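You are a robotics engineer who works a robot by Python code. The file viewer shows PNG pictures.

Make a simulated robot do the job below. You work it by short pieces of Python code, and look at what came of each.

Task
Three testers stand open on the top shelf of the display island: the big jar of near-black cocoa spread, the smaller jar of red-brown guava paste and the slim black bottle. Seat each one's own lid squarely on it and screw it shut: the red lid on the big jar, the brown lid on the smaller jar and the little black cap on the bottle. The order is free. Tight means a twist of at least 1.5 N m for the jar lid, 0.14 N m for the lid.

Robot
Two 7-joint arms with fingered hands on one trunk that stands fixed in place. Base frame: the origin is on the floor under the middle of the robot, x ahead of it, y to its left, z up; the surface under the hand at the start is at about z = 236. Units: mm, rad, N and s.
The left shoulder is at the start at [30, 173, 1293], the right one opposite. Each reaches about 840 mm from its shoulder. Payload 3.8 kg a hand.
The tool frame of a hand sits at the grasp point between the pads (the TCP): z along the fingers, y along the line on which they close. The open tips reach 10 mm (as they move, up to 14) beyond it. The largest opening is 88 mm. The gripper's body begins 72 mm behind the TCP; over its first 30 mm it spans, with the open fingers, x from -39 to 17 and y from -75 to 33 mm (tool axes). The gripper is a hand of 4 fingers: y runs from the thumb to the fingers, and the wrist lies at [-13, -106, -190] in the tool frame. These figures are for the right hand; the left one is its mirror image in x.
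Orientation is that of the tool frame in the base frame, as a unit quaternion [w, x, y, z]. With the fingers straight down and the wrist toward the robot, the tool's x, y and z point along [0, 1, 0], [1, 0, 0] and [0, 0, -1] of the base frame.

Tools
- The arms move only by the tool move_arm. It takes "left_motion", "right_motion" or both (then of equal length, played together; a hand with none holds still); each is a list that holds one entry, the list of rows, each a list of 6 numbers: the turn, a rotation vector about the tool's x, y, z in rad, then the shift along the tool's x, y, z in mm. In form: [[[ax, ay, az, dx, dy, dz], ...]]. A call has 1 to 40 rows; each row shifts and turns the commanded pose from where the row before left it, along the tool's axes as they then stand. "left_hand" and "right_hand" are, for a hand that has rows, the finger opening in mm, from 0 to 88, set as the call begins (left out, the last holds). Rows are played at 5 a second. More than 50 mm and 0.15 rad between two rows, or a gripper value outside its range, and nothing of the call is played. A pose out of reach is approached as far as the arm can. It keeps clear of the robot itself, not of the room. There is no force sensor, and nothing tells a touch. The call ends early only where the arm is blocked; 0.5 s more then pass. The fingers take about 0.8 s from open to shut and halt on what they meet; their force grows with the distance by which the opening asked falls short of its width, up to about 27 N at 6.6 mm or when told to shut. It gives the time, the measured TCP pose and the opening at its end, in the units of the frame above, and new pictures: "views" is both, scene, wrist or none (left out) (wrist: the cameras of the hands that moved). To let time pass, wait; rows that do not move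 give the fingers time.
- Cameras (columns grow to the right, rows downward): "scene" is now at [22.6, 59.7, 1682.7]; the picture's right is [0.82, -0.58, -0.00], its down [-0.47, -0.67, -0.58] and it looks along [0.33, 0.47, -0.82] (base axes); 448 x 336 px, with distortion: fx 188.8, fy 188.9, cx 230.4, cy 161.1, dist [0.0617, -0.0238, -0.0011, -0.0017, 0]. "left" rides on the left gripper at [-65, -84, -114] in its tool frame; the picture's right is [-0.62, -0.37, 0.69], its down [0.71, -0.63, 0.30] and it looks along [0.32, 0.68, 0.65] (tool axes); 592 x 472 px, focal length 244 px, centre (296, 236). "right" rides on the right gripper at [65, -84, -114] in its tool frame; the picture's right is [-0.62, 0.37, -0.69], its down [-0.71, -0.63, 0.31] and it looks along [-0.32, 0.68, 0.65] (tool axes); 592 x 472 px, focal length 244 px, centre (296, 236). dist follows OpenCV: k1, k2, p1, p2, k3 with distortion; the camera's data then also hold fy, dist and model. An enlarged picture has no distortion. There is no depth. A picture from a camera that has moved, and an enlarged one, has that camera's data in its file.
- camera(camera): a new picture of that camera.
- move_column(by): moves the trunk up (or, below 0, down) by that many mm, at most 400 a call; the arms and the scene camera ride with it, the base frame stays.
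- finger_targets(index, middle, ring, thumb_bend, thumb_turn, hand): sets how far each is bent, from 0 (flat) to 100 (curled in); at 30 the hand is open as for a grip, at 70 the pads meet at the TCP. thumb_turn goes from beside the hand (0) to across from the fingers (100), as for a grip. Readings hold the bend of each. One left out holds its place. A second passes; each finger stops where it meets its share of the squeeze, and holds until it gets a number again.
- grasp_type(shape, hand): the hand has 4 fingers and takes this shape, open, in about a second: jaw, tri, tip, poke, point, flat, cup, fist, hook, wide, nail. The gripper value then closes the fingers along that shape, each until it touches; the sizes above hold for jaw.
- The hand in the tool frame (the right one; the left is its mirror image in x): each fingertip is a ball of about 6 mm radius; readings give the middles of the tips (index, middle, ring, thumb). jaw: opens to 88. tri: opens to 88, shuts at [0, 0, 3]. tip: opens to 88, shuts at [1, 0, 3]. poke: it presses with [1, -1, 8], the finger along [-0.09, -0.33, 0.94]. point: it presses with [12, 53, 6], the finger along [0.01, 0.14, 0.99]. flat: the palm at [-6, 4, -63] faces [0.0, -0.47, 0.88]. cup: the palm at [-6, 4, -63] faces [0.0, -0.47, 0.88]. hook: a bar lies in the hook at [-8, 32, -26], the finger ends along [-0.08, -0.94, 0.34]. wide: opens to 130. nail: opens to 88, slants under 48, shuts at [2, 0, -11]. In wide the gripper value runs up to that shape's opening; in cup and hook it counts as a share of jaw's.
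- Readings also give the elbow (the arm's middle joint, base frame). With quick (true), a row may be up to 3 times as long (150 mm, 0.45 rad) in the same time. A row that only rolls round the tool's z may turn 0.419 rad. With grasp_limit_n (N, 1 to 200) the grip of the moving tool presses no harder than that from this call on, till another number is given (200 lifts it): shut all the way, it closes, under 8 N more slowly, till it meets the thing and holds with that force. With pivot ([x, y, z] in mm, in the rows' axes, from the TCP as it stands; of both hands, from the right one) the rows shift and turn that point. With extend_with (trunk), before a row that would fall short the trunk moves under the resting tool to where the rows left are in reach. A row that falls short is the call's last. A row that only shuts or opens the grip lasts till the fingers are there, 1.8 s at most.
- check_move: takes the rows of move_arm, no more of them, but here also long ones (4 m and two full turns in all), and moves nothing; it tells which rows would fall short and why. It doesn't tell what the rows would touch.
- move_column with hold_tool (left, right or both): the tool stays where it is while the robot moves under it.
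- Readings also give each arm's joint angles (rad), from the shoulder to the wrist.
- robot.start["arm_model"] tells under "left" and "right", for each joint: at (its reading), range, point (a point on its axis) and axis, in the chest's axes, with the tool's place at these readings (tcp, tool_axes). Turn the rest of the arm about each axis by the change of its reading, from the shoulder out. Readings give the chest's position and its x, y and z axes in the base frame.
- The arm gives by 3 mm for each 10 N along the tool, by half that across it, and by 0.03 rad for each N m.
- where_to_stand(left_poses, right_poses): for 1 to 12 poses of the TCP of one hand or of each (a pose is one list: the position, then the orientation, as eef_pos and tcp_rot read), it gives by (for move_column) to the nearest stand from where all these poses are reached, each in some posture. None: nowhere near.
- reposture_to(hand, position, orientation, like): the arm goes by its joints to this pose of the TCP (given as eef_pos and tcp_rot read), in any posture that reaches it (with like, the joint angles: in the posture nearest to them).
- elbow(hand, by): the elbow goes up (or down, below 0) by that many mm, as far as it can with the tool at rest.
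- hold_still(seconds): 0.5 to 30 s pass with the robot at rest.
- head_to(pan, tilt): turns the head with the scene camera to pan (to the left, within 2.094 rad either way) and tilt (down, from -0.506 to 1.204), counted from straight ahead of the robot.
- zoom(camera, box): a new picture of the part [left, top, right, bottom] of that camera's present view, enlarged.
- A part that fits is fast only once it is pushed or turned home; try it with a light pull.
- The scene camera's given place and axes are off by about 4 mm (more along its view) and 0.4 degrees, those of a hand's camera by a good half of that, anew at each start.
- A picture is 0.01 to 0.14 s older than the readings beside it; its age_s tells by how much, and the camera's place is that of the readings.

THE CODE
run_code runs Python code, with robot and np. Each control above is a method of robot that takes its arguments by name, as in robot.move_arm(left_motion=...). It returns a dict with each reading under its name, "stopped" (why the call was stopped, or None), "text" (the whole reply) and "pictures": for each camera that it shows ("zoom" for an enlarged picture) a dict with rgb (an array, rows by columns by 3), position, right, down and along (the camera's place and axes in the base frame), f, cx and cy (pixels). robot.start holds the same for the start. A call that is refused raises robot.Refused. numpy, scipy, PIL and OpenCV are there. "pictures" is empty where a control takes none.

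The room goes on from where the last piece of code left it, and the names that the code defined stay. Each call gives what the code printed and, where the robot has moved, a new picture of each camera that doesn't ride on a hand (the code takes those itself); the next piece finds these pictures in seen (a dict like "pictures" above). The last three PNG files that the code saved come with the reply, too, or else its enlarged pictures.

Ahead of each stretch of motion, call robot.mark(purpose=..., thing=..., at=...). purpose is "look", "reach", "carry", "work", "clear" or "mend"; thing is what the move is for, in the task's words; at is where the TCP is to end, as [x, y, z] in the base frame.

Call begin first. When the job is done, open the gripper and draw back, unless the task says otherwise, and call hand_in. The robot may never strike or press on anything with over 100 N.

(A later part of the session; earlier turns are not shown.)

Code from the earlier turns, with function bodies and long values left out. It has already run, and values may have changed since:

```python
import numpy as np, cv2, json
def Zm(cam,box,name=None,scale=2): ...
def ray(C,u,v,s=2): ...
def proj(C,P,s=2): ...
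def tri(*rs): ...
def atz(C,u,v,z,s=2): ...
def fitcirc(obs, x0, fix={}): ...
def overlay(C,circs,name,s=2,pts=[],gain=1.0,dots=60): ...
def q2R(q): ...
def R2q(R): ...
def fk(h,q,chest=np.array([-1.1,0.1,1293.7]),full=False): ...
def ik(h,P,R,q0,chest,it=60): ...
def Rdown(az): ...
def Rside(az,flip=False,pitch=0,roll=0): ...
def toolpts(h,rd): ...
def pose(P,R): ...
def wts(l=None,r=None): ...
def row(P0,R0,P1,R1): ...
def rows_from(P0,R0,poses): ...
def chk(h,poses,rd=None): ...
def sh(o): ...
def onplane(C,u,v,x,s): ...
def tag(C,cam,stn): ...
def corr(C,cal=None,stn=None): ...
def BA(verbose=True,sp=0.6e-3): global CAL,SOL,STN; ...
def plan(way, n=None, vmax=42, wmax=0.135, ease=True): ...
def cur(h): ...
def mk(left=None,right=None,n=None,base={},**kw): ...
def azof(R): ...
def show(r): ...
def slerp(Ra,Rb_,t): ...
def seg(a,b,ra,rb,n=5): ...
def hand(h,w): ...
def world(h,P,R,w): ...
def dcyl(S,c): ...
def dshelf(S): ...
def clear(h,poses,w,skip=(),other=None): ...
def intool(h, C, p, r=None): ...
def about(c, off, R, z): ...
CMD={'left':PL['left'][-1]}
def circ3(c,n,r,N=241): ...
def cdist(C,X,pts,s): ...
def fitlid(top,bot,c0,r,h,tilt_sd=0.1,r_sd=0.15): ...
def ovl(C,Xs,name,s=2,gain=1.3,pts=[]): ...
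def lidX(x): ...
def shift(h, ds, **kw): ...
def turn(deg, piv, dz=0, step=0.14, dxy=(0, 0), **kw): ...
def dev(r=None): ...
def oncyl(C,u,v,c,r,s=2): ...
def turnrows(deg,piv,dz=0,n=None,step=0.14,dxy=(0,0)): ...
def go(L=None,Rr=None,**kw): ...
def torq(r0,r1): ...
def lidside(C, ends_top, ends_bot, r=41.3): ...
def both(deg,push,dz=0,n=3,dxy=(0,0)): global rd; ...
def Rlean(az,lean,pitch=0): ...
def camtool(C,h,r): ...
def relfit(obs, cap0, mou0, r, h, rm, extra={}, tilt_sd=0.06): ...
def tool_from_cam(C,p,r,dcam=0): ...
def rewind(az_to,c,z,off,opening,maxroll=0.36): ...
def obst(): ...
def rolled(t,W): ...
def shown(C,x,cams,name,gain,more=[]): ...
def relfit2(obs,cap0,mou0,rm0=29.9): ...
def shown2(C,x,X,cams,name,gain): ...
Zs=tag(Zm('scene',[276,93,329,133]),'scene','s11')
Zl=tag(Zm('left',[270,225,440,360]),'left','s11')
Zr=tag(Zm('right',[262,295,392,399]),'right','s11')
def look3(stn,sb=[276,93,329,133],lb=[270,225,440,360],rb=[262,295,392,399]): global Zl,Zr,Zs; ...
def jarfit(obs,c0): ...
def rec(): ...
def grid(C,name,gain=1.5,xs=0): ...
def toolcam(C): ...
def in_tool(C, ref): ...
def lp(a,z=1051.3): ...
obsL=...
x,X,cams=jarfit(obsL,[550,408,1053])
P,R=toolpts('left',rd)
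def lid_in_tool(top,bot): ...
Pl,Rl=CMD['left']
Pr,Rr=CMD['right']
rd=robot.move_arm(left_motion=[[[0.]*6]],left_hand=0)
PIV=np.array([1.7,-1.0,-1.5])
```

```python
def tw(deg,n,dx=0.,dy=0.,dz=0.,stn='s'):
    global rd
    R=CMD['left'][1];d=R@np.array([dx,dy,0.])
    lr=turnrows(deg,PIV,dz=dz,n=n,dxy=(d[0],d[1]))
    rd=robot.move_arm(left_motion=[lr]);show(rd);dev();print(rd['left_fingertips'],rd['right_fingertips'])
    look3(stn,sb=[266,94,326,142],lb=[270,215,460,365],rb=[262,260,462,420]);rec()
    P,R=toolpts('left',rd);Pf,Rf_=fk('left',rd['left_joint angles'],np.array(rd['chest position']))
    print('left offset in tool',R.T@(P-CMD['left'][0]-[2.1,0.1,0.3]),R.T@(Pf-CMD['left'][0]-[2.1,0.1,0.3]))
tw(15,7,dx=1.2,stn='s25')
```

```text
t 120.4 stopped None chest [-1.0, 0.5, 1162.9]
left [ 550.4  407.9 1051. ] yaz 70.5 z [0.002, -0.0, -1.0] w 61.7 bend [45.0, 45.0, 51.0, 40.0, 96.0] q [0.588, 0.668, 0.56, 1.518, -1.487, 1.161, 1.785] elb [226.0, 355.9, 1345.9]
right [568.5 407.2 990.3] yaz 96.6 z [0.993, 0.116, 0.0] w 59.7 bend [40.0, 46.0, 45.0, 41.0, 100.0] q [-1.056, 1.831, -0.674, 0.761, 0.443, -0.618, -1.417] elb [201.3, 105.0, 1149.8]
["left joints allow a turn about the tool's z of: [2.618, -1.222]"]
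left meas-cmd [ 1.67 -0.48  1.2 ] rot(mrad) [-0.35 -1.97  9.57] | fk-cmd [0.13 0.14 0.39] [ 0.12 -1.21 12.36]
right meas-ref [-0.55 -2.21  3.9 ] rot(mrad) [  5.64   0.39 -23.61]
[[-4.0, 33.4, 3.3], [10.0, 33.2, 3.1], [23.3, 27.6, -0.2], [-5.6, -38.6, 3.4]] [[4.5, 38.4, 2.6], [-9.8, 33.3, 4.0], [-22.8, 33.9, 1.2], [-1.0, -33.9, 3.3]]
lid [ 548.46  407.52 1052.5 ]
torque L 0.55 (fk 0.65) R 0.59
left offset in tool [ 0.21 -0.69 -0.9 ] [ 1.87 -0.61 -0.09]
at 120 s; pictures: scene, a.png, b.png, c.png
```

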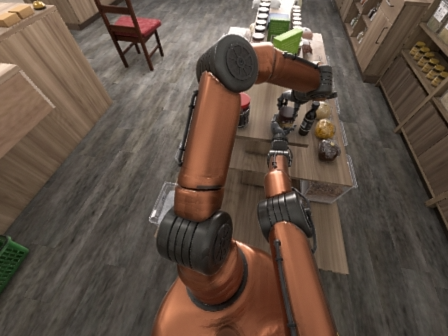

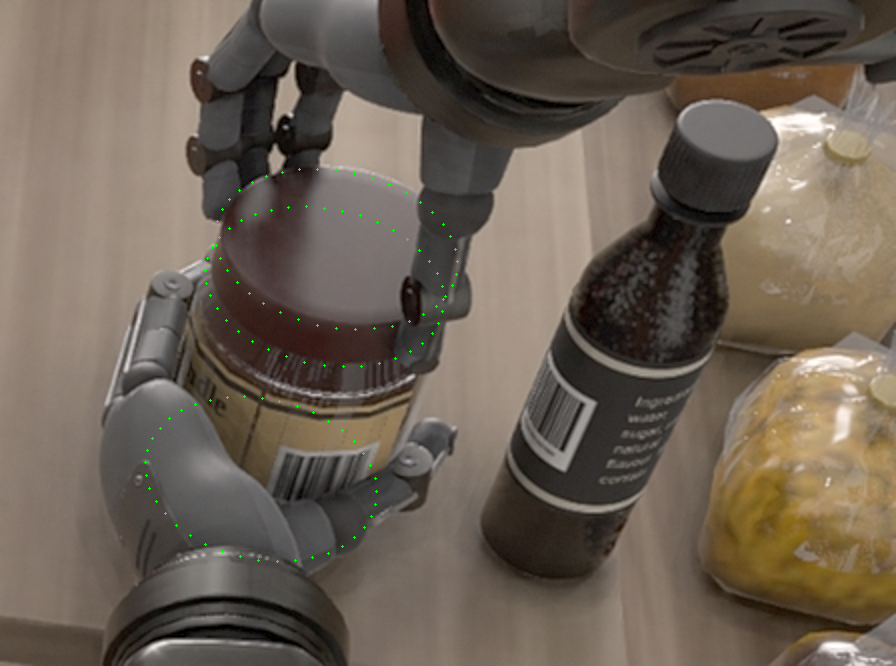

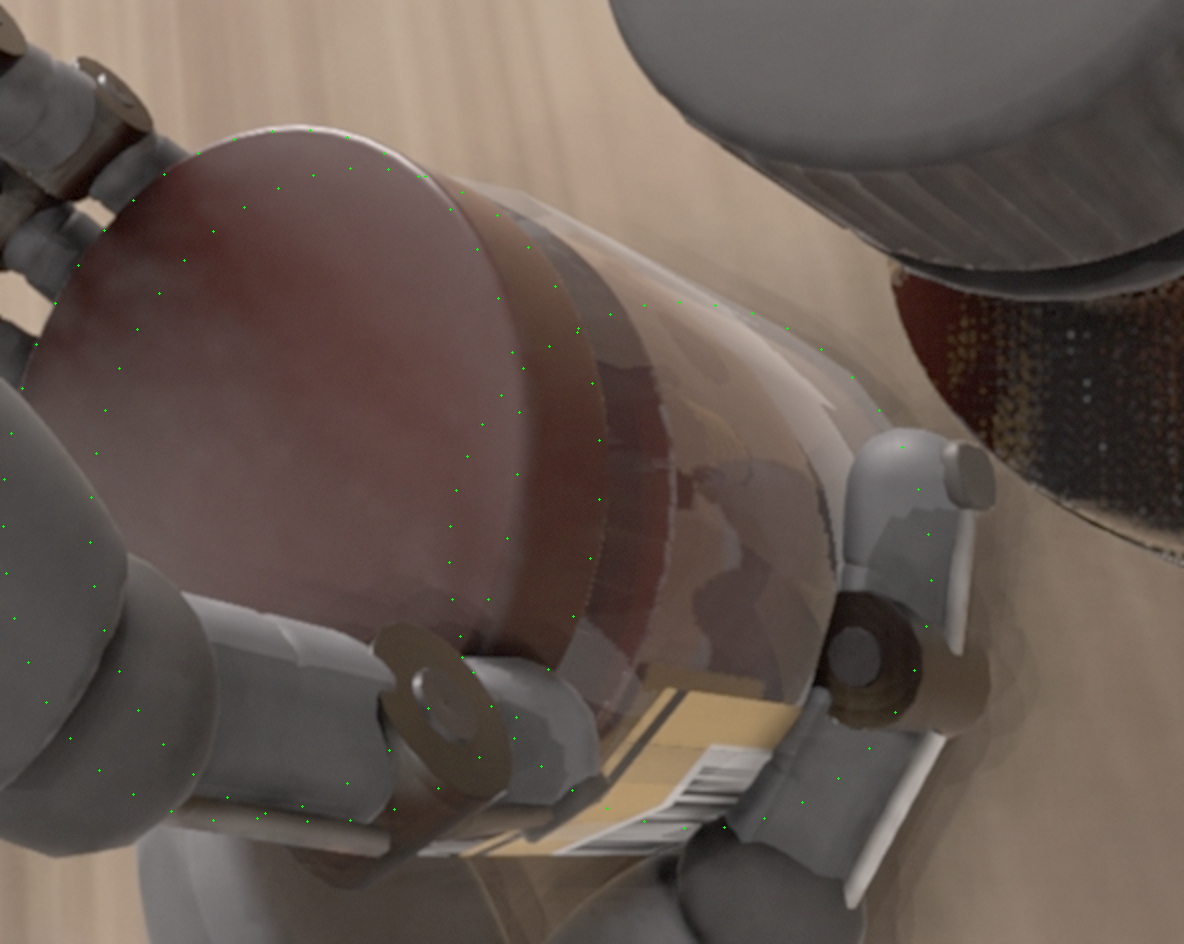

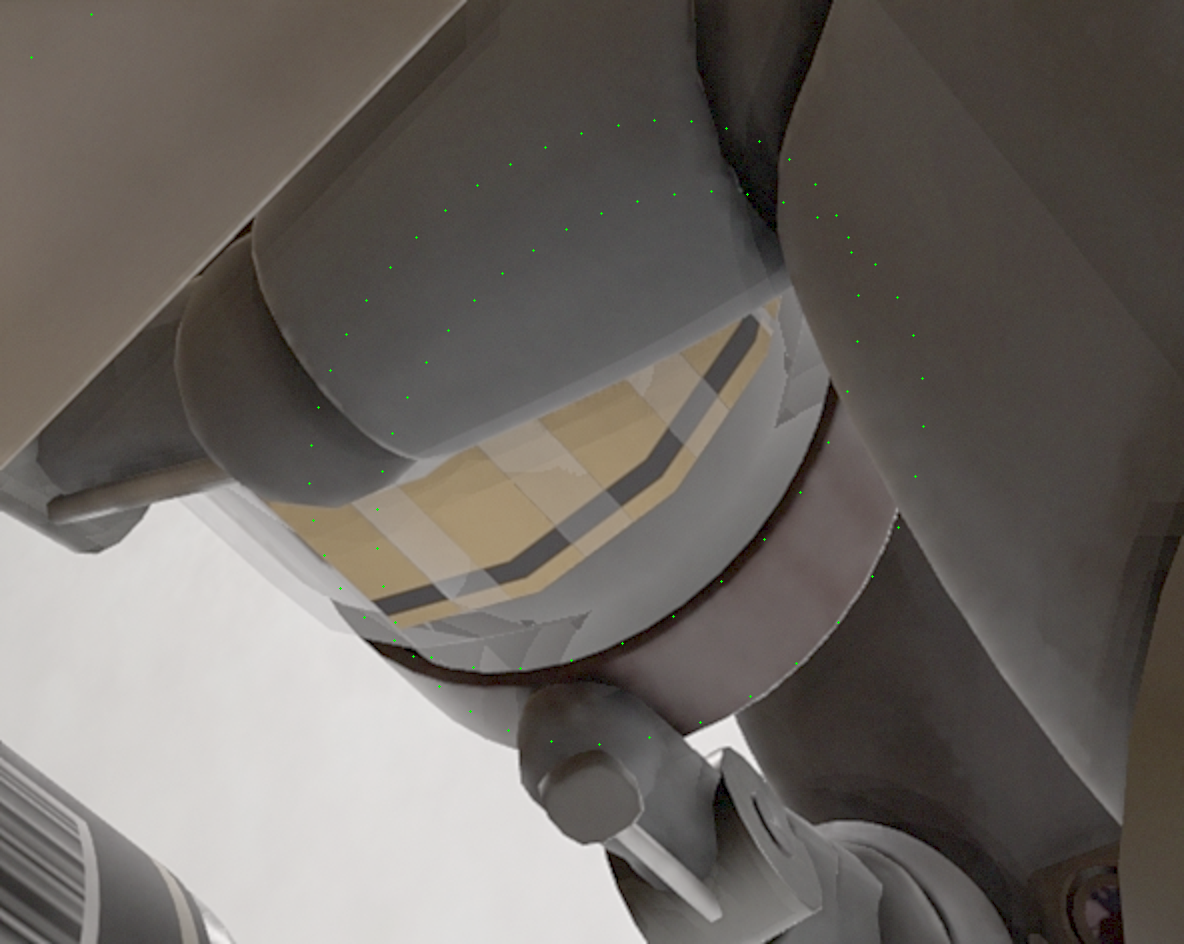

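```python
tw(12,6,dx=0.3,stn='s26')
```

```text
t 122.0 stopped None chest [-1.2, 0.6, 1162.9]
left [ 549.7  407.6 1049.4] yaz 59.5 z [0.006, -0.002, -1.0] w 61.9 bend [45.0, 45.0, 51.0, 40.0, 98.0] q [0.646, 0.62, 0.578, 1.593, -1.517, 1.012, 1.658] elb [209.5, 365.1, 1353.4]
right [569.  405.  989.1] yaz 96.0 z [0.995, 0.105, -0.003] w 59.1 bend [40.0, 46.0, 45.0, 41.0, 100.0] q [-1.061, 1.833, -0.672, 0.759, 0.478, -0.613, -1.443] elb [198.0, 102.5, 1148.5]
["left joints allow a turn about the tool's z of: [2.269, -1.396]"]
left meas-cmd [ 1.22 -0.47 -0.4 ] rot(mrad) [-1.65 -5.77 26.35] | fk-cmd [ 0.   -0.1   0.58] [-2.85 -5.69 27.94]
right meas-ref [-0.05 -4.41  2.7 ] rot(mrad) [  5.45   3.22 -34.91]
[[-4.0, 33.4, 3.3], [9.0, 32.8, 2.7], [23.3, 27.6, -0.2], [-5.0, -39.8, 3.3]] [[4.5, 38.4, 2.6], [-10.1, 31.9, 3.8], [-22.8, 33.9, 1.2], [-1.0, -33.9, 3.3]]
lid [ 547.72  407.6  1050.89]
torque L 1.11 (fk 1.16) R 0.96
left offset in tool [ 0.48 -0.94  0.7 ] [ 1.7  -1.24 -0.29]
at 122 s; pictures: scene, a.png, b.png, c.png
```

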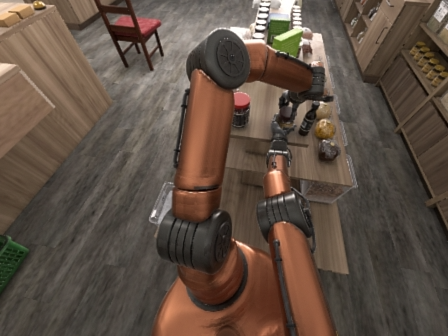

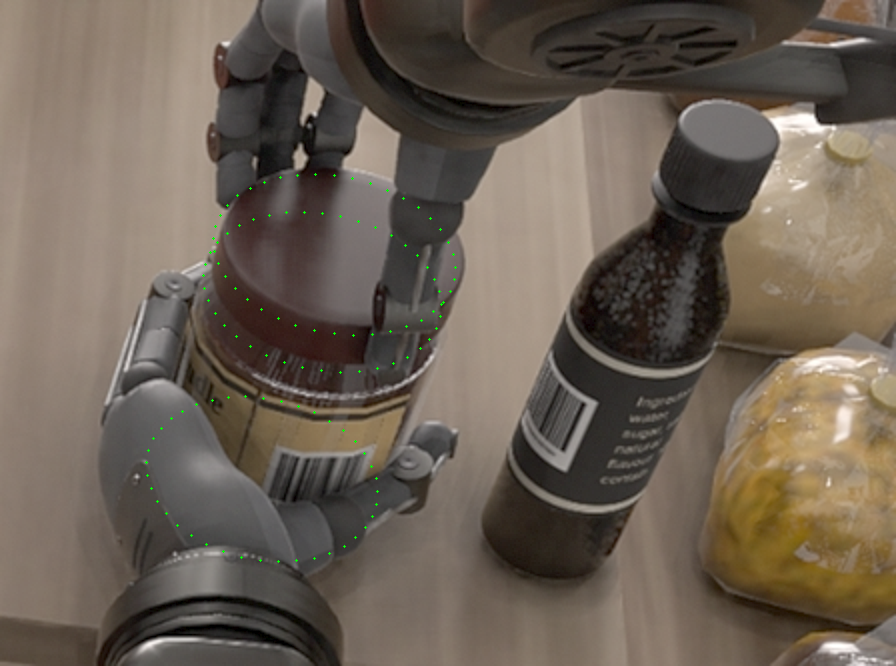

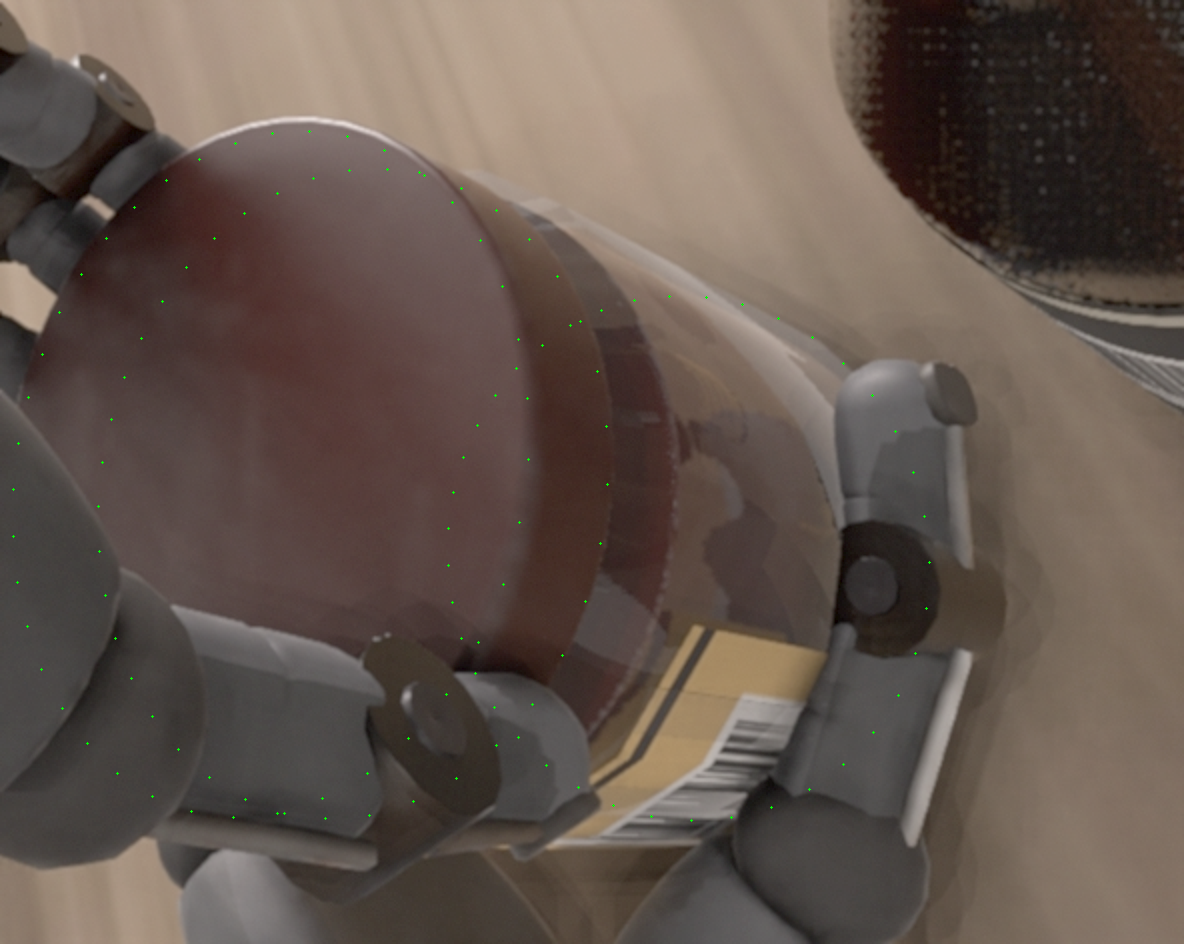

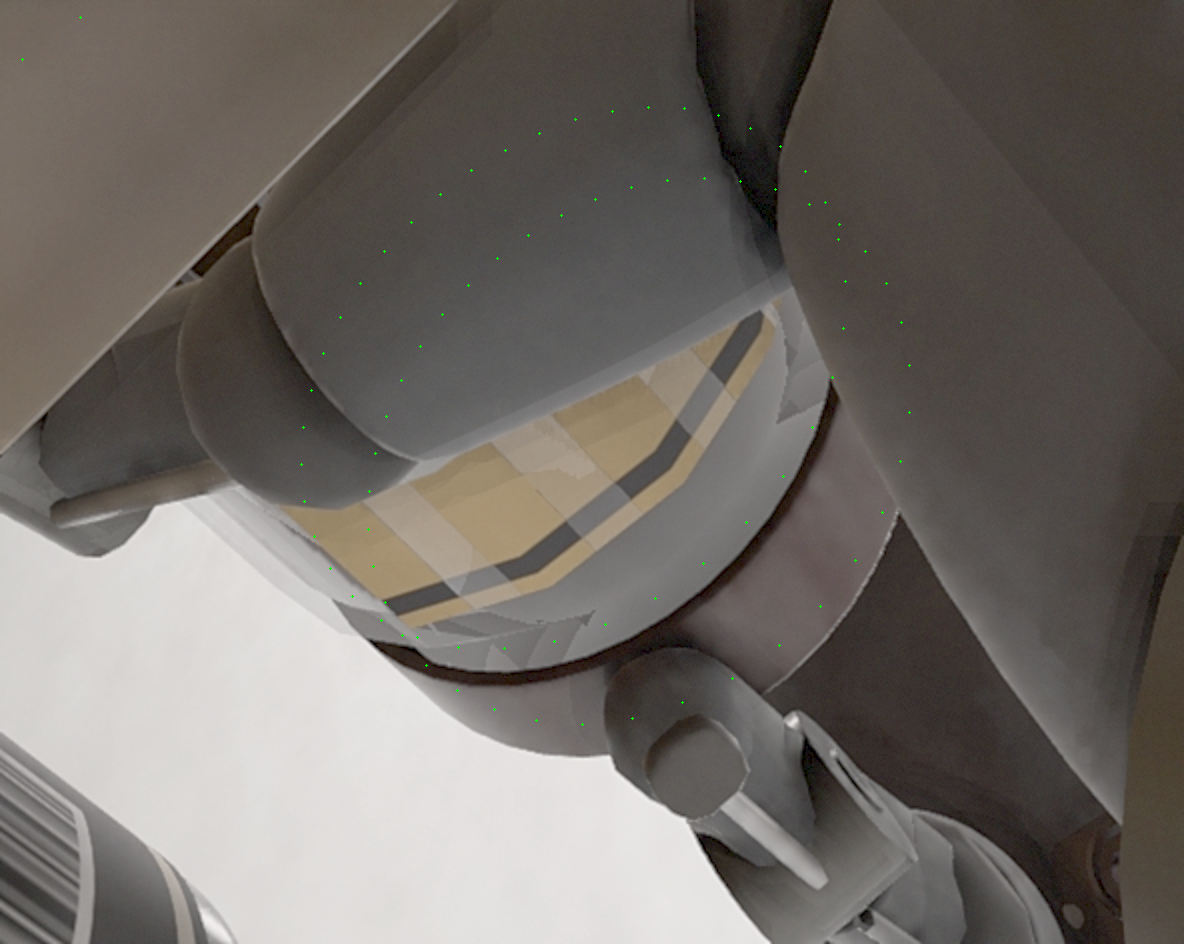

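```python
tw(10,5,dx=0.0,stn='s27')
```

```text
t 123.7 stopped None chest [-1.6, 1.0, 1163.5]
left [ 547.5  413.6 1052.1] yaz 48.2 z [0.0, 0.006, -1.0] w 41.8 bend [47.0, 51.0, 56.0, 47.0, 100.0] q [0.717, 0.579, 0.597, 1.644, -1.532, 0.86, 1.489] elb [191.9, 369.5, 1361.2]
right [569.3 404.  989.8] yaz 97.1 z [0.992, 0.124, -0.001] w 58.9 bend [41.0, 46.0, 45.0, 41.0, 99.0] q [-1.051, 1.827, -0.674, 0.77, 0.415, -0.625, -1.389] elb [198.5, 103.2, 1147.0]
["left joints allow a turn about the tool's z of: [2.094, -1.571]"]
left meas-cmd [-0.94  5.87  2.3 ] rot(mrad) [ 6.32 -0.28  2.86] | fk-cmd [-2.84  6.16  1.77] [ 7.   -2.38  2.86]
right meas-ref [ 0.25 -5.41  3.4 ] rot(mrad) [  8.37   2.   -15.05]
[[-8.4, 30.8, 5.1], [7.8, 27.0, 4.3], [22.8, 22.2, -0.2], [18.7, -26.1, 0.0]] [[4.5, 38.0, 3.4], [-10.1, 31.9, 3.8], [-24.2, 34.1, 1.0], [0.1, -34.9, 2.5]]
lid [ 545.57  413.98 1053.6 ]
torque L 0.33 (fk 0.33) R 0.30
left offset in tool [ 6.13  2.28 -1.96] [ 7.73  1.23 -1.43]
at 124 s; pictures: scene, a.png, b.png, c.png
```

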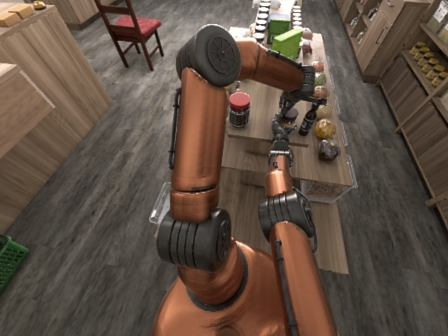

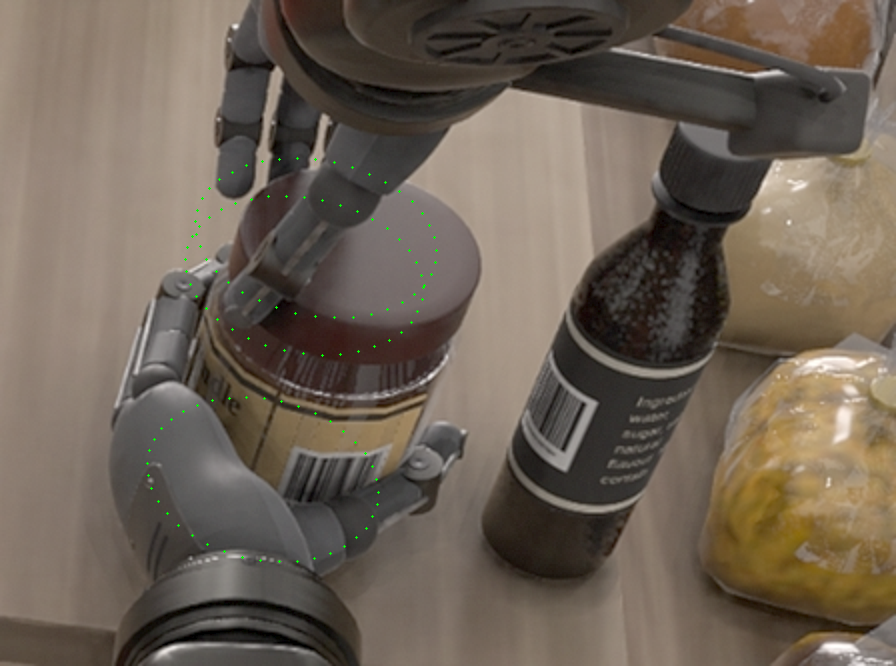

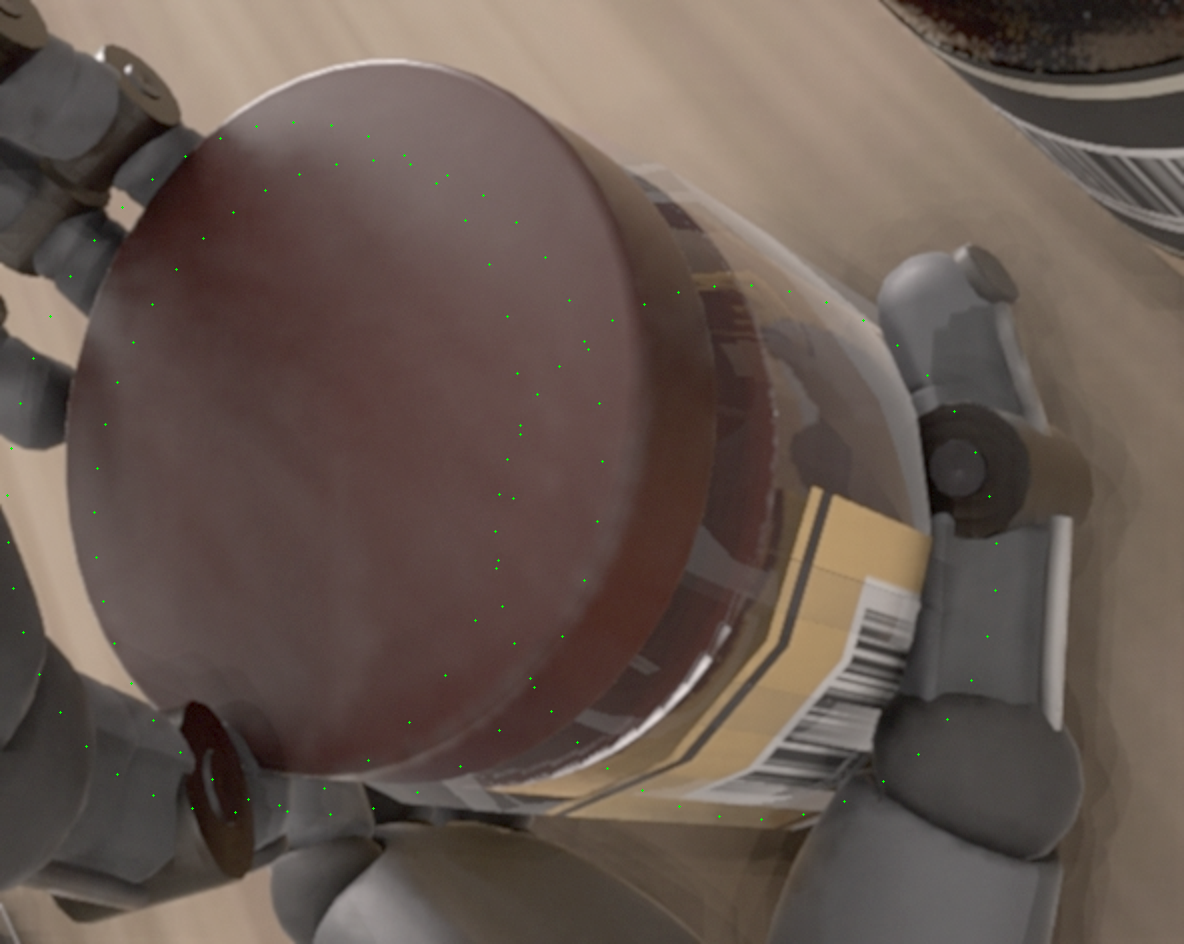

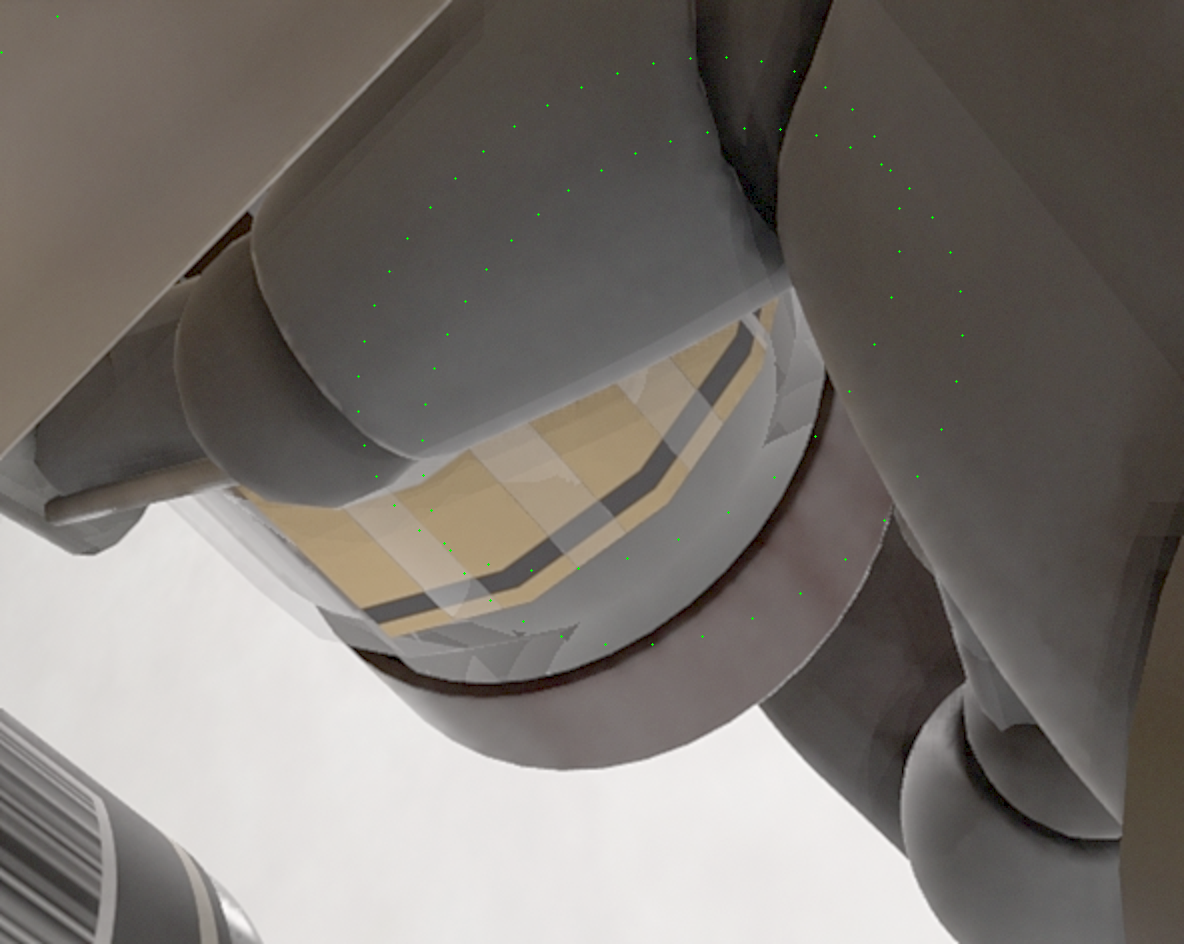

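```python
P0,R0=CMD['left']
robot.mark(purpose='mend',thing='brown lid',at=[553,409,1050])
rd=robot.move_arm(left_motion=[[[0.]*6]],left_hand=92);print(rd['time'],rd['left_grip_width'],rd['left_fingertips']);dev()
look3('s28',sb=[266,94,326,142],lb=[270,215,460,365],rb=[262,260,462,420])
```

```text
125.6 94.0 [[-5.1, 52.4, 0.8], [8.5, 53.1, 1.3], [23.4, 51.9, -0.9], [0.4, -52.7, -0.3]]
left meas-cmd [1.66 1.27 0.4 ] rot(mrad) [-2.15 -5.6  -7.92] | fk-cmd [ 0.33  0.06 -0.58] [-4.17 -2.04 -6.92]
right meas-ref [ 0.45 -3.71  3.3 ] rot(mrad) [ 3.12 -4.03 -3.76]
lid [ 548.16  409.41 1051.69]
at 126 s; pictures: scene, a.png, b.png, c.png
```

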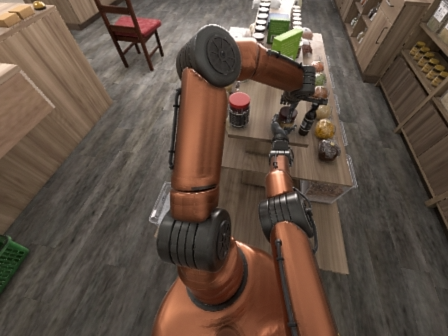

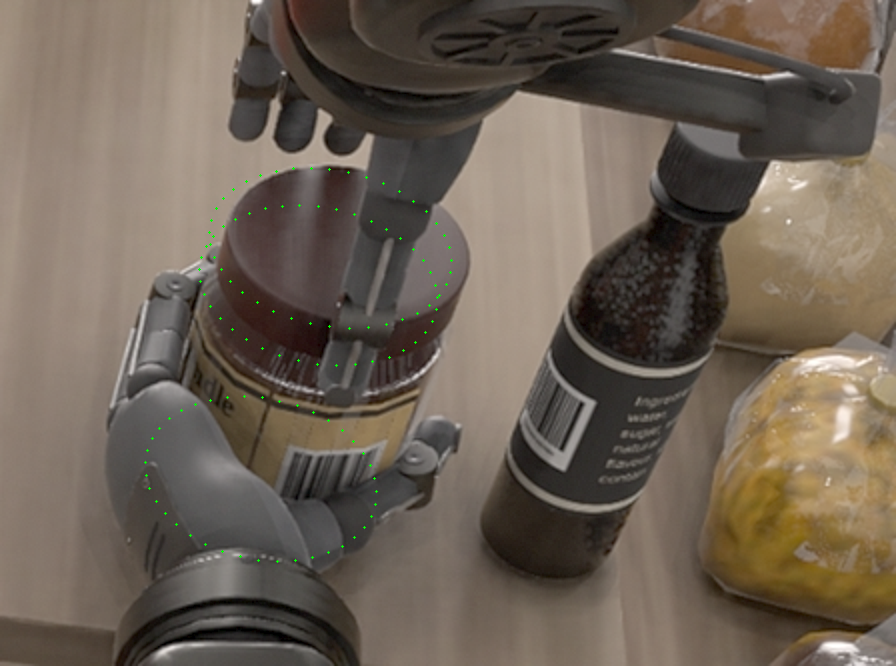

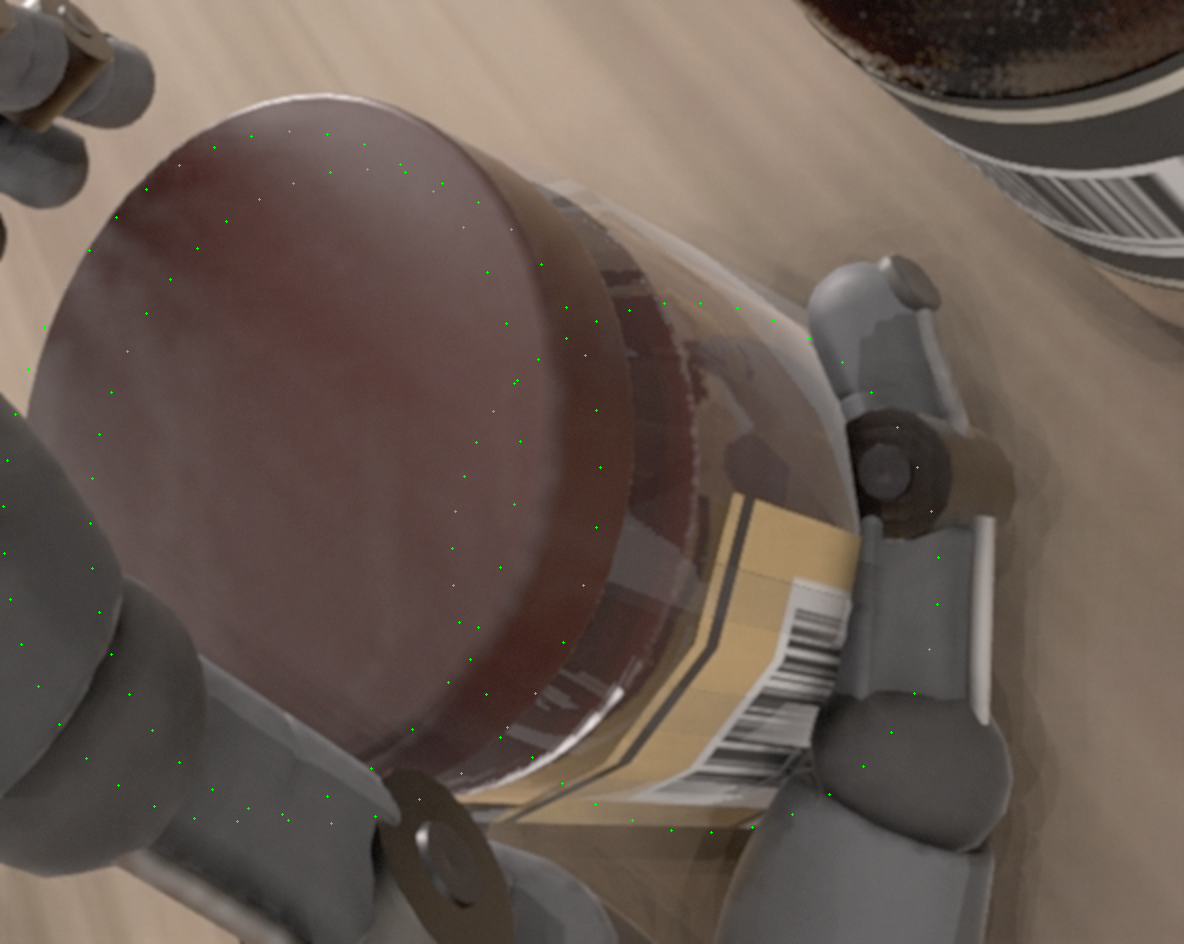

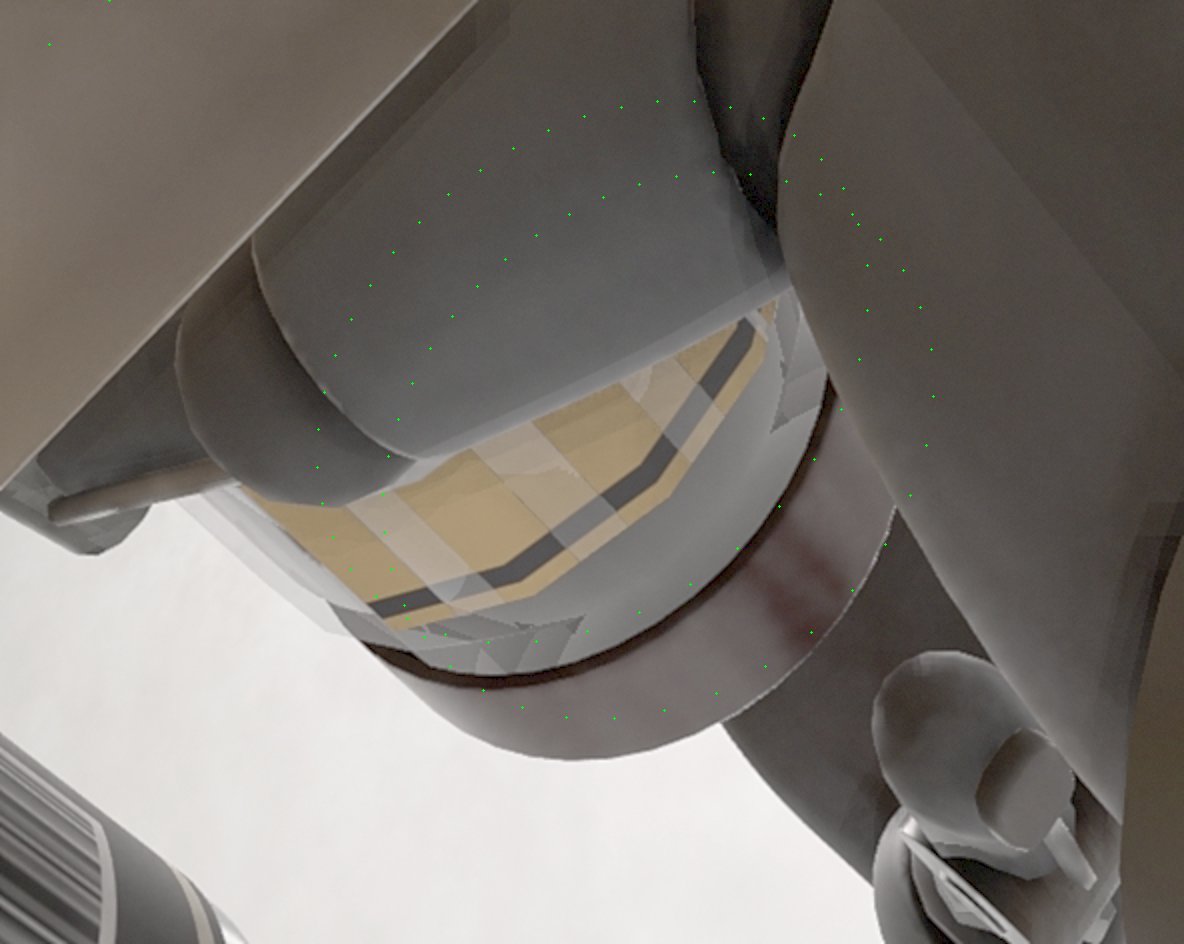

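```python
obsL=[(Zl,{'top':[(215,127),(270,102),(330,93),(400,110),(470,160),(525,245),(557,350),(560,460),(140,185),(75,275),(35,380)],
           'bot':[(560,205),(610,290),(632,400),(628,510),(590,615),(530,700),(460,770)]}),
      (Zr,{'bot':[(372,650),(430,677),(500,687),(600,668),(690,615),(765,537),(818,435)],'top':[(455,722),(515,751),(580,760),(670,742),(765,695),(845,605),(893,515)]}),
      (Zs,{'top':[(225,240),(250,185),(325,166),(450,215),(469,260),(455,298),(410,319),(310,317),(255,285)],'bot':[(217,270),(245,322),(305,353),(400,352),(440,325)]})]
x,X,cams=jarfit(obsL,[551,406.5,1053])
P,R=toolpts('left',rd);print('lid top in tool',R.T@(x[:3]-P))
lid_in_tool(obsL[0][1]['top'],obsL[0][1]['bot'])
Pc,Rc_=CMD['left'];print('lid rel cmd',Rc_.T@(x[:3]-Pc))
```

```text
top [ 551.74  406.42 1053.14] tilt [-0.43 -0.45] H 94.5 cams [-0.2   0.41  0.8   0.12 -0.14 -0.76  0.08 -0.26 -0.02] res [-0.9 -0.1  0.6  0.1 -0.4 -0.5  1.1  2.6 -0.6  0.   0.7  1.   0.3 -1.  -0.3 -1.2 -1.6  2.6 -0.2 -0.7 -0.1  0.9  0.5 -0.4 -2.  -0.2  0.   0.3 -0.2  1.1 -0.5
  0.4  0.9  0.2 -0.8  0.1  0.6  1.4 -0.   0.6  0.1 -0.5 -0.1 -0.4 -1.  -1.2 -0.1 -0.1  0.  -0.  -0.  -0.  -0.1  0.3  0.5  0.1 -0.1 -0.5  0.1 -0.2 -0. ]
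lid top in tool [-2.97 -0.79 -2.93]
left cam only: lid in tool [-3.71 -1.84 -3.11] tilt [ 0.02 -0.19] 3.2
lid rel cmd [-3.33  1.24 -3.34]
at 126 s; pictures: none, as the robot has not moved
```

```python
SM=np.array([551.7,406.2])
PIV=np.array([5.5,-1.0,-2.5])
Re=Rdown(80);Pe=about(SM-[1.8,0],PIV,Re,1050.2)
Pr,Rr=CMD['right']
mv,PL=mk([(Pe,Re)],[(Pr+[0.5,-1.8,0],Rr)],base=CMD,n=4)
print(clear('left',PL['left'],92,skip=('small',),other=[PL['right'][-1]]))
o=robot.check_move(**mv);print(sh(o));assert o['text'].startswith('every')
robot.mark(purpose='mend',thing='brown lid',at=[float(v) for v in Pe])
rd=go(PL['left'],PL['right'],left_hand=86);show(rd);dev();print(rd['left_fingertips'],rd['right_fingertips'])
look3('s29',sb=[266,94,326,142],lb=[260,215,450,365],rb=[262,260,462,420])
```

```text
{'big': (99.8, 'fing', 3), 'bottle': (31.6, 'thumb', 3), 'shelf': (80.9, 'fing', 0), 'other': (23.2, 'fing', 3)}
['every row is in reach', 'left fingertips at the last pose, as now bent (base frame): [[571.0, 456.0, 1050.0], [557.0, 460.0, 1049.0], [544.0, 461.0, 1052.0], [547.0, 354.0, 1051.0]]']
Traceback (most recent call last):
  File "code112", line 9, in <module>
    rd=go(PL['left'],PL['right'],left_hand=86);show(rd);dev();print(rd['left_fingertips'],rd['right_fingertips'])
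  File "code37", line 6, in go
    return robot.move_arm(**mv,**kw)
           ~~~~~~~~~~~~~~^^^^^^^^^^^
Refused: row 2 steps farther than a row can; nothing moved
at 126 s; pictures: scene
```

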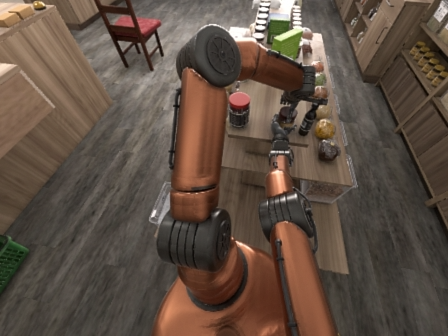

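```python
CMD['left']=(Pc,Rc_);CMD['right']=(Pr,Rr)
print(Pc,azof(Rc_),Pr)
n=4
LA=[(Pc+(Pe-Pc)*(i+1)/n,slerp(Rc_,Re,(i+1)/n)) for i in range(n)]
RA=[(Pr+np.array([0.5,-1.8,0])*(i+1)/n,Rr) for i in range(n)]
assert np.linalg.norm(np.array(rows_from(Pc,Rc_,LA))[:,:3],axis=1).max()<0.149
rd=go(LA,RA,left_hand=86);show(rd);dev();print(rd['left_fingertips'],rd['right_fingertips'])
look3('s29',sb=[266,94,326,142],lb=[260,215,450,365],rb=[262,260,462,420])
```

```text
[ 548.44  407.73 1049.8 ] 48.00000000000001 [569.05 409.41 986.4 ]
t 126.9 stopped None chest [-0.3, -0.2, 1162.1]
left [ 556.2  407.1 1050.3] yaz 79.7 z [0.0, 0.0, -1.0] w 81.1 bend [31.0, 31.0, 31.0, 35.0, 98.0] q [0.522, 0.723, 0.529, 1.415, -1.443, 1.276, 1.866] elb [242.4, 345.2, 1333.8]
right [569.5 406.  989.7] yaz 97.8 z [0.991, 0.135, 0.004] w 59.1 bend [41.0, 45.0, 45.0, 41.0, 100.0] q [-1.049, 1.827, -0.675, 0.764, 0.396, -0.621, -1.381] elb [200.4, 102.4, 1148.5]
["left joints allow a turn about the tool's z of: [2.618, -1.047]", "right joints allow a turn about the tool's z of: [0.524, -0.873]"]
left meas-cmd [0.71 0.87 0.1 ] rot(mrad) [ 0.   0.  -5.7] | fk-cmd [ 0.14 -0.88 -0.09] [-0.92  0.01 -6.26]
right meas-ref [-0.05 -1.61  3.3 ] rot(mrad) [ 3.12 -4.03 -3.76]
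[[-4.8, 48.0, 3.8], [9.6, 49.1, 3.4], [22.9, 49.6, -0.4], [0.1, -49.6, 0.9]] [[5.3, 37.6, 2.8], [-9.8, 32.3, 3.7], [-24.2, 34.1, 1.0], [-0.9, -34.0, 2.8]]
lid [ 550.61  407.1  1052.8 ]
at 127 s; pictures: scene, a.png, b.png, c.png
```

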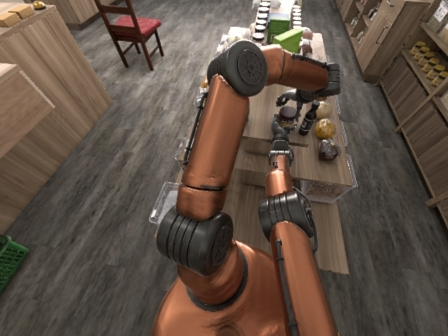

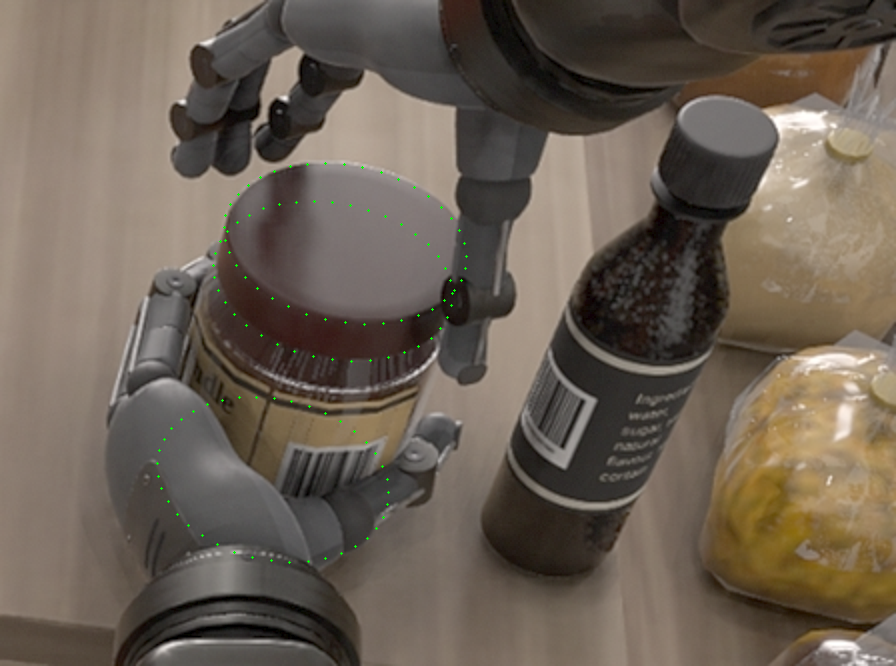

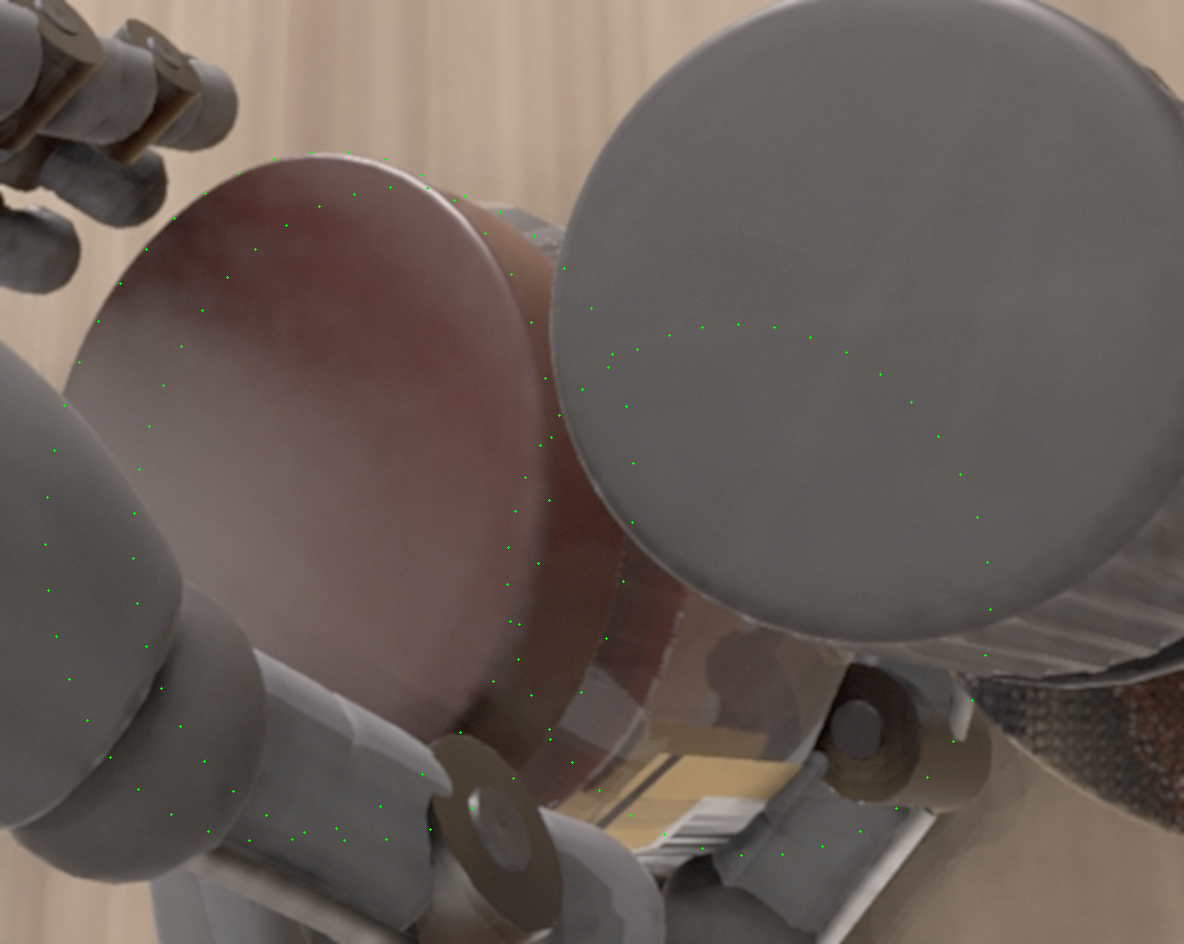

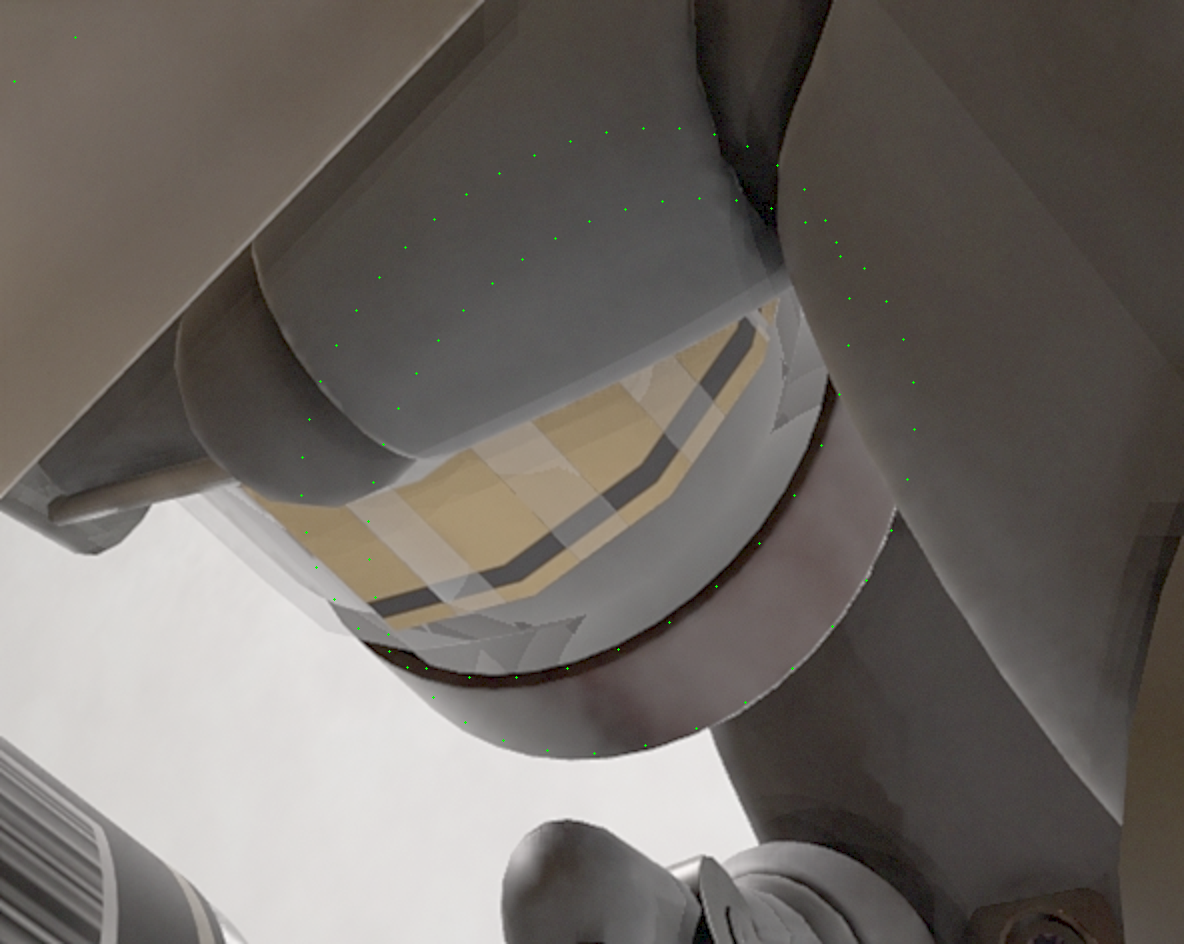

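```python
robot.mark(purpose='work',thing='brown lid',at=[float(v) for v in CMD['left'][0]])
rd=robot.move_arm(left_motion=[[[0.]*6]],left_hand=0,grasp_limit_n=200);print(rd['time'],rd['left_grip_width'],rd['left_bend'],rd['left_fingertips']);dev()
def tw(deg,n,dx=0.,dy=0.,dz=0.,stn='s'):
    global rd
    R=CMD['left'][1];d=R@np.array([dx,dy,0.])
    lr=turnrows(deg,PIV,dz=dz,n=n,dxy=(d[0],d[1]))
    rd=robot.move_arm(left_motion=[lr]);show(rd);dev();print(rd['left_fingertips'],rd['right_fingertips'])
    look3(stn,sb=[266,94,326,142],lb=[260,215,450,365],rb=[262,260,462,420]);rec()
    P,R=toolpts('left',rd);Pf,Rf_=fk('left',rd['left_joint angles'],np.array(rd['chest position']))
    print('left offset in tool',R.T@(P-CMD['left'][0]-[1.2,0.4,0.2]),R.T@(Pf-CMD['left'][0]-[0.6,-0.2,0]))
if rd['left_grip_width']<68: tw(22,10,dx=1.2,stn='s30')
```

```text
128.0 72.2 [35.0, 43.0, 46.0, 37.0, 98.0] [[-5.3, 43.1, 4.0], [9.0, 36.3, 2.9], [23.0, 32.8, 0.1], [-0.1, -43.2, 3.3]]
left meas-cmd [0.71 1.27 0.1 ] rot(mrad) [-2.17 -1.82 -7.69] | fk-cmd [-0.01  0.33  0.58] [-0.54 -1.15 -6.54]
right meas-ref [ 0.05 -1.61  3.3 ] rot(mrad) [ 3.12 -4.03 -3.76]
at 128 s; pictures: scene
```

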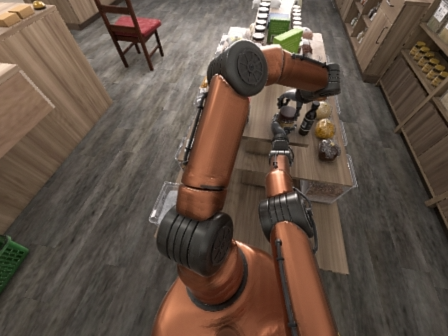

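```python
rd=robot.move_arm(left_motion=[[[0.]*6]],left_hand=0);print(rd['time'],rd['left_grip_width'],rd['left_bend'],rd['left_fingertips']);dev()
if rd['left_grip_width']<66.5: tw(22,10,dx=1.2,stn='s30')
else: look3('s30',sb=[266,94,326,142],lb=[260,215,450,365],rb=[262,260,462,420])
```

```text
128.7 71.1 [40.0, 42.0, 43.0, 37.0, 99.0] [[-4.3, 35.8, 6.4], [9.6, 36.9, 3.2], [23.1, 35.7, -0.5], [-0.1, -37.0, 3.3]]
left meas-cmd [ 1.01 -1.53  0.4 ] rot(mrad) [-1.99  0.17 -9.68] | fk-cmd [ 1.23 -3.19  0.43] [ -3.36  -0.64 -13.28]
right meas-ref [ 0.15 -1.41  3.4 ] rot(mrad) [ 2.92 -1.21 -0.94]
lid [ 550.91  404.73 1053.1 ]
at 129 s; pictures: scene, a.png, b.png, c.png
```

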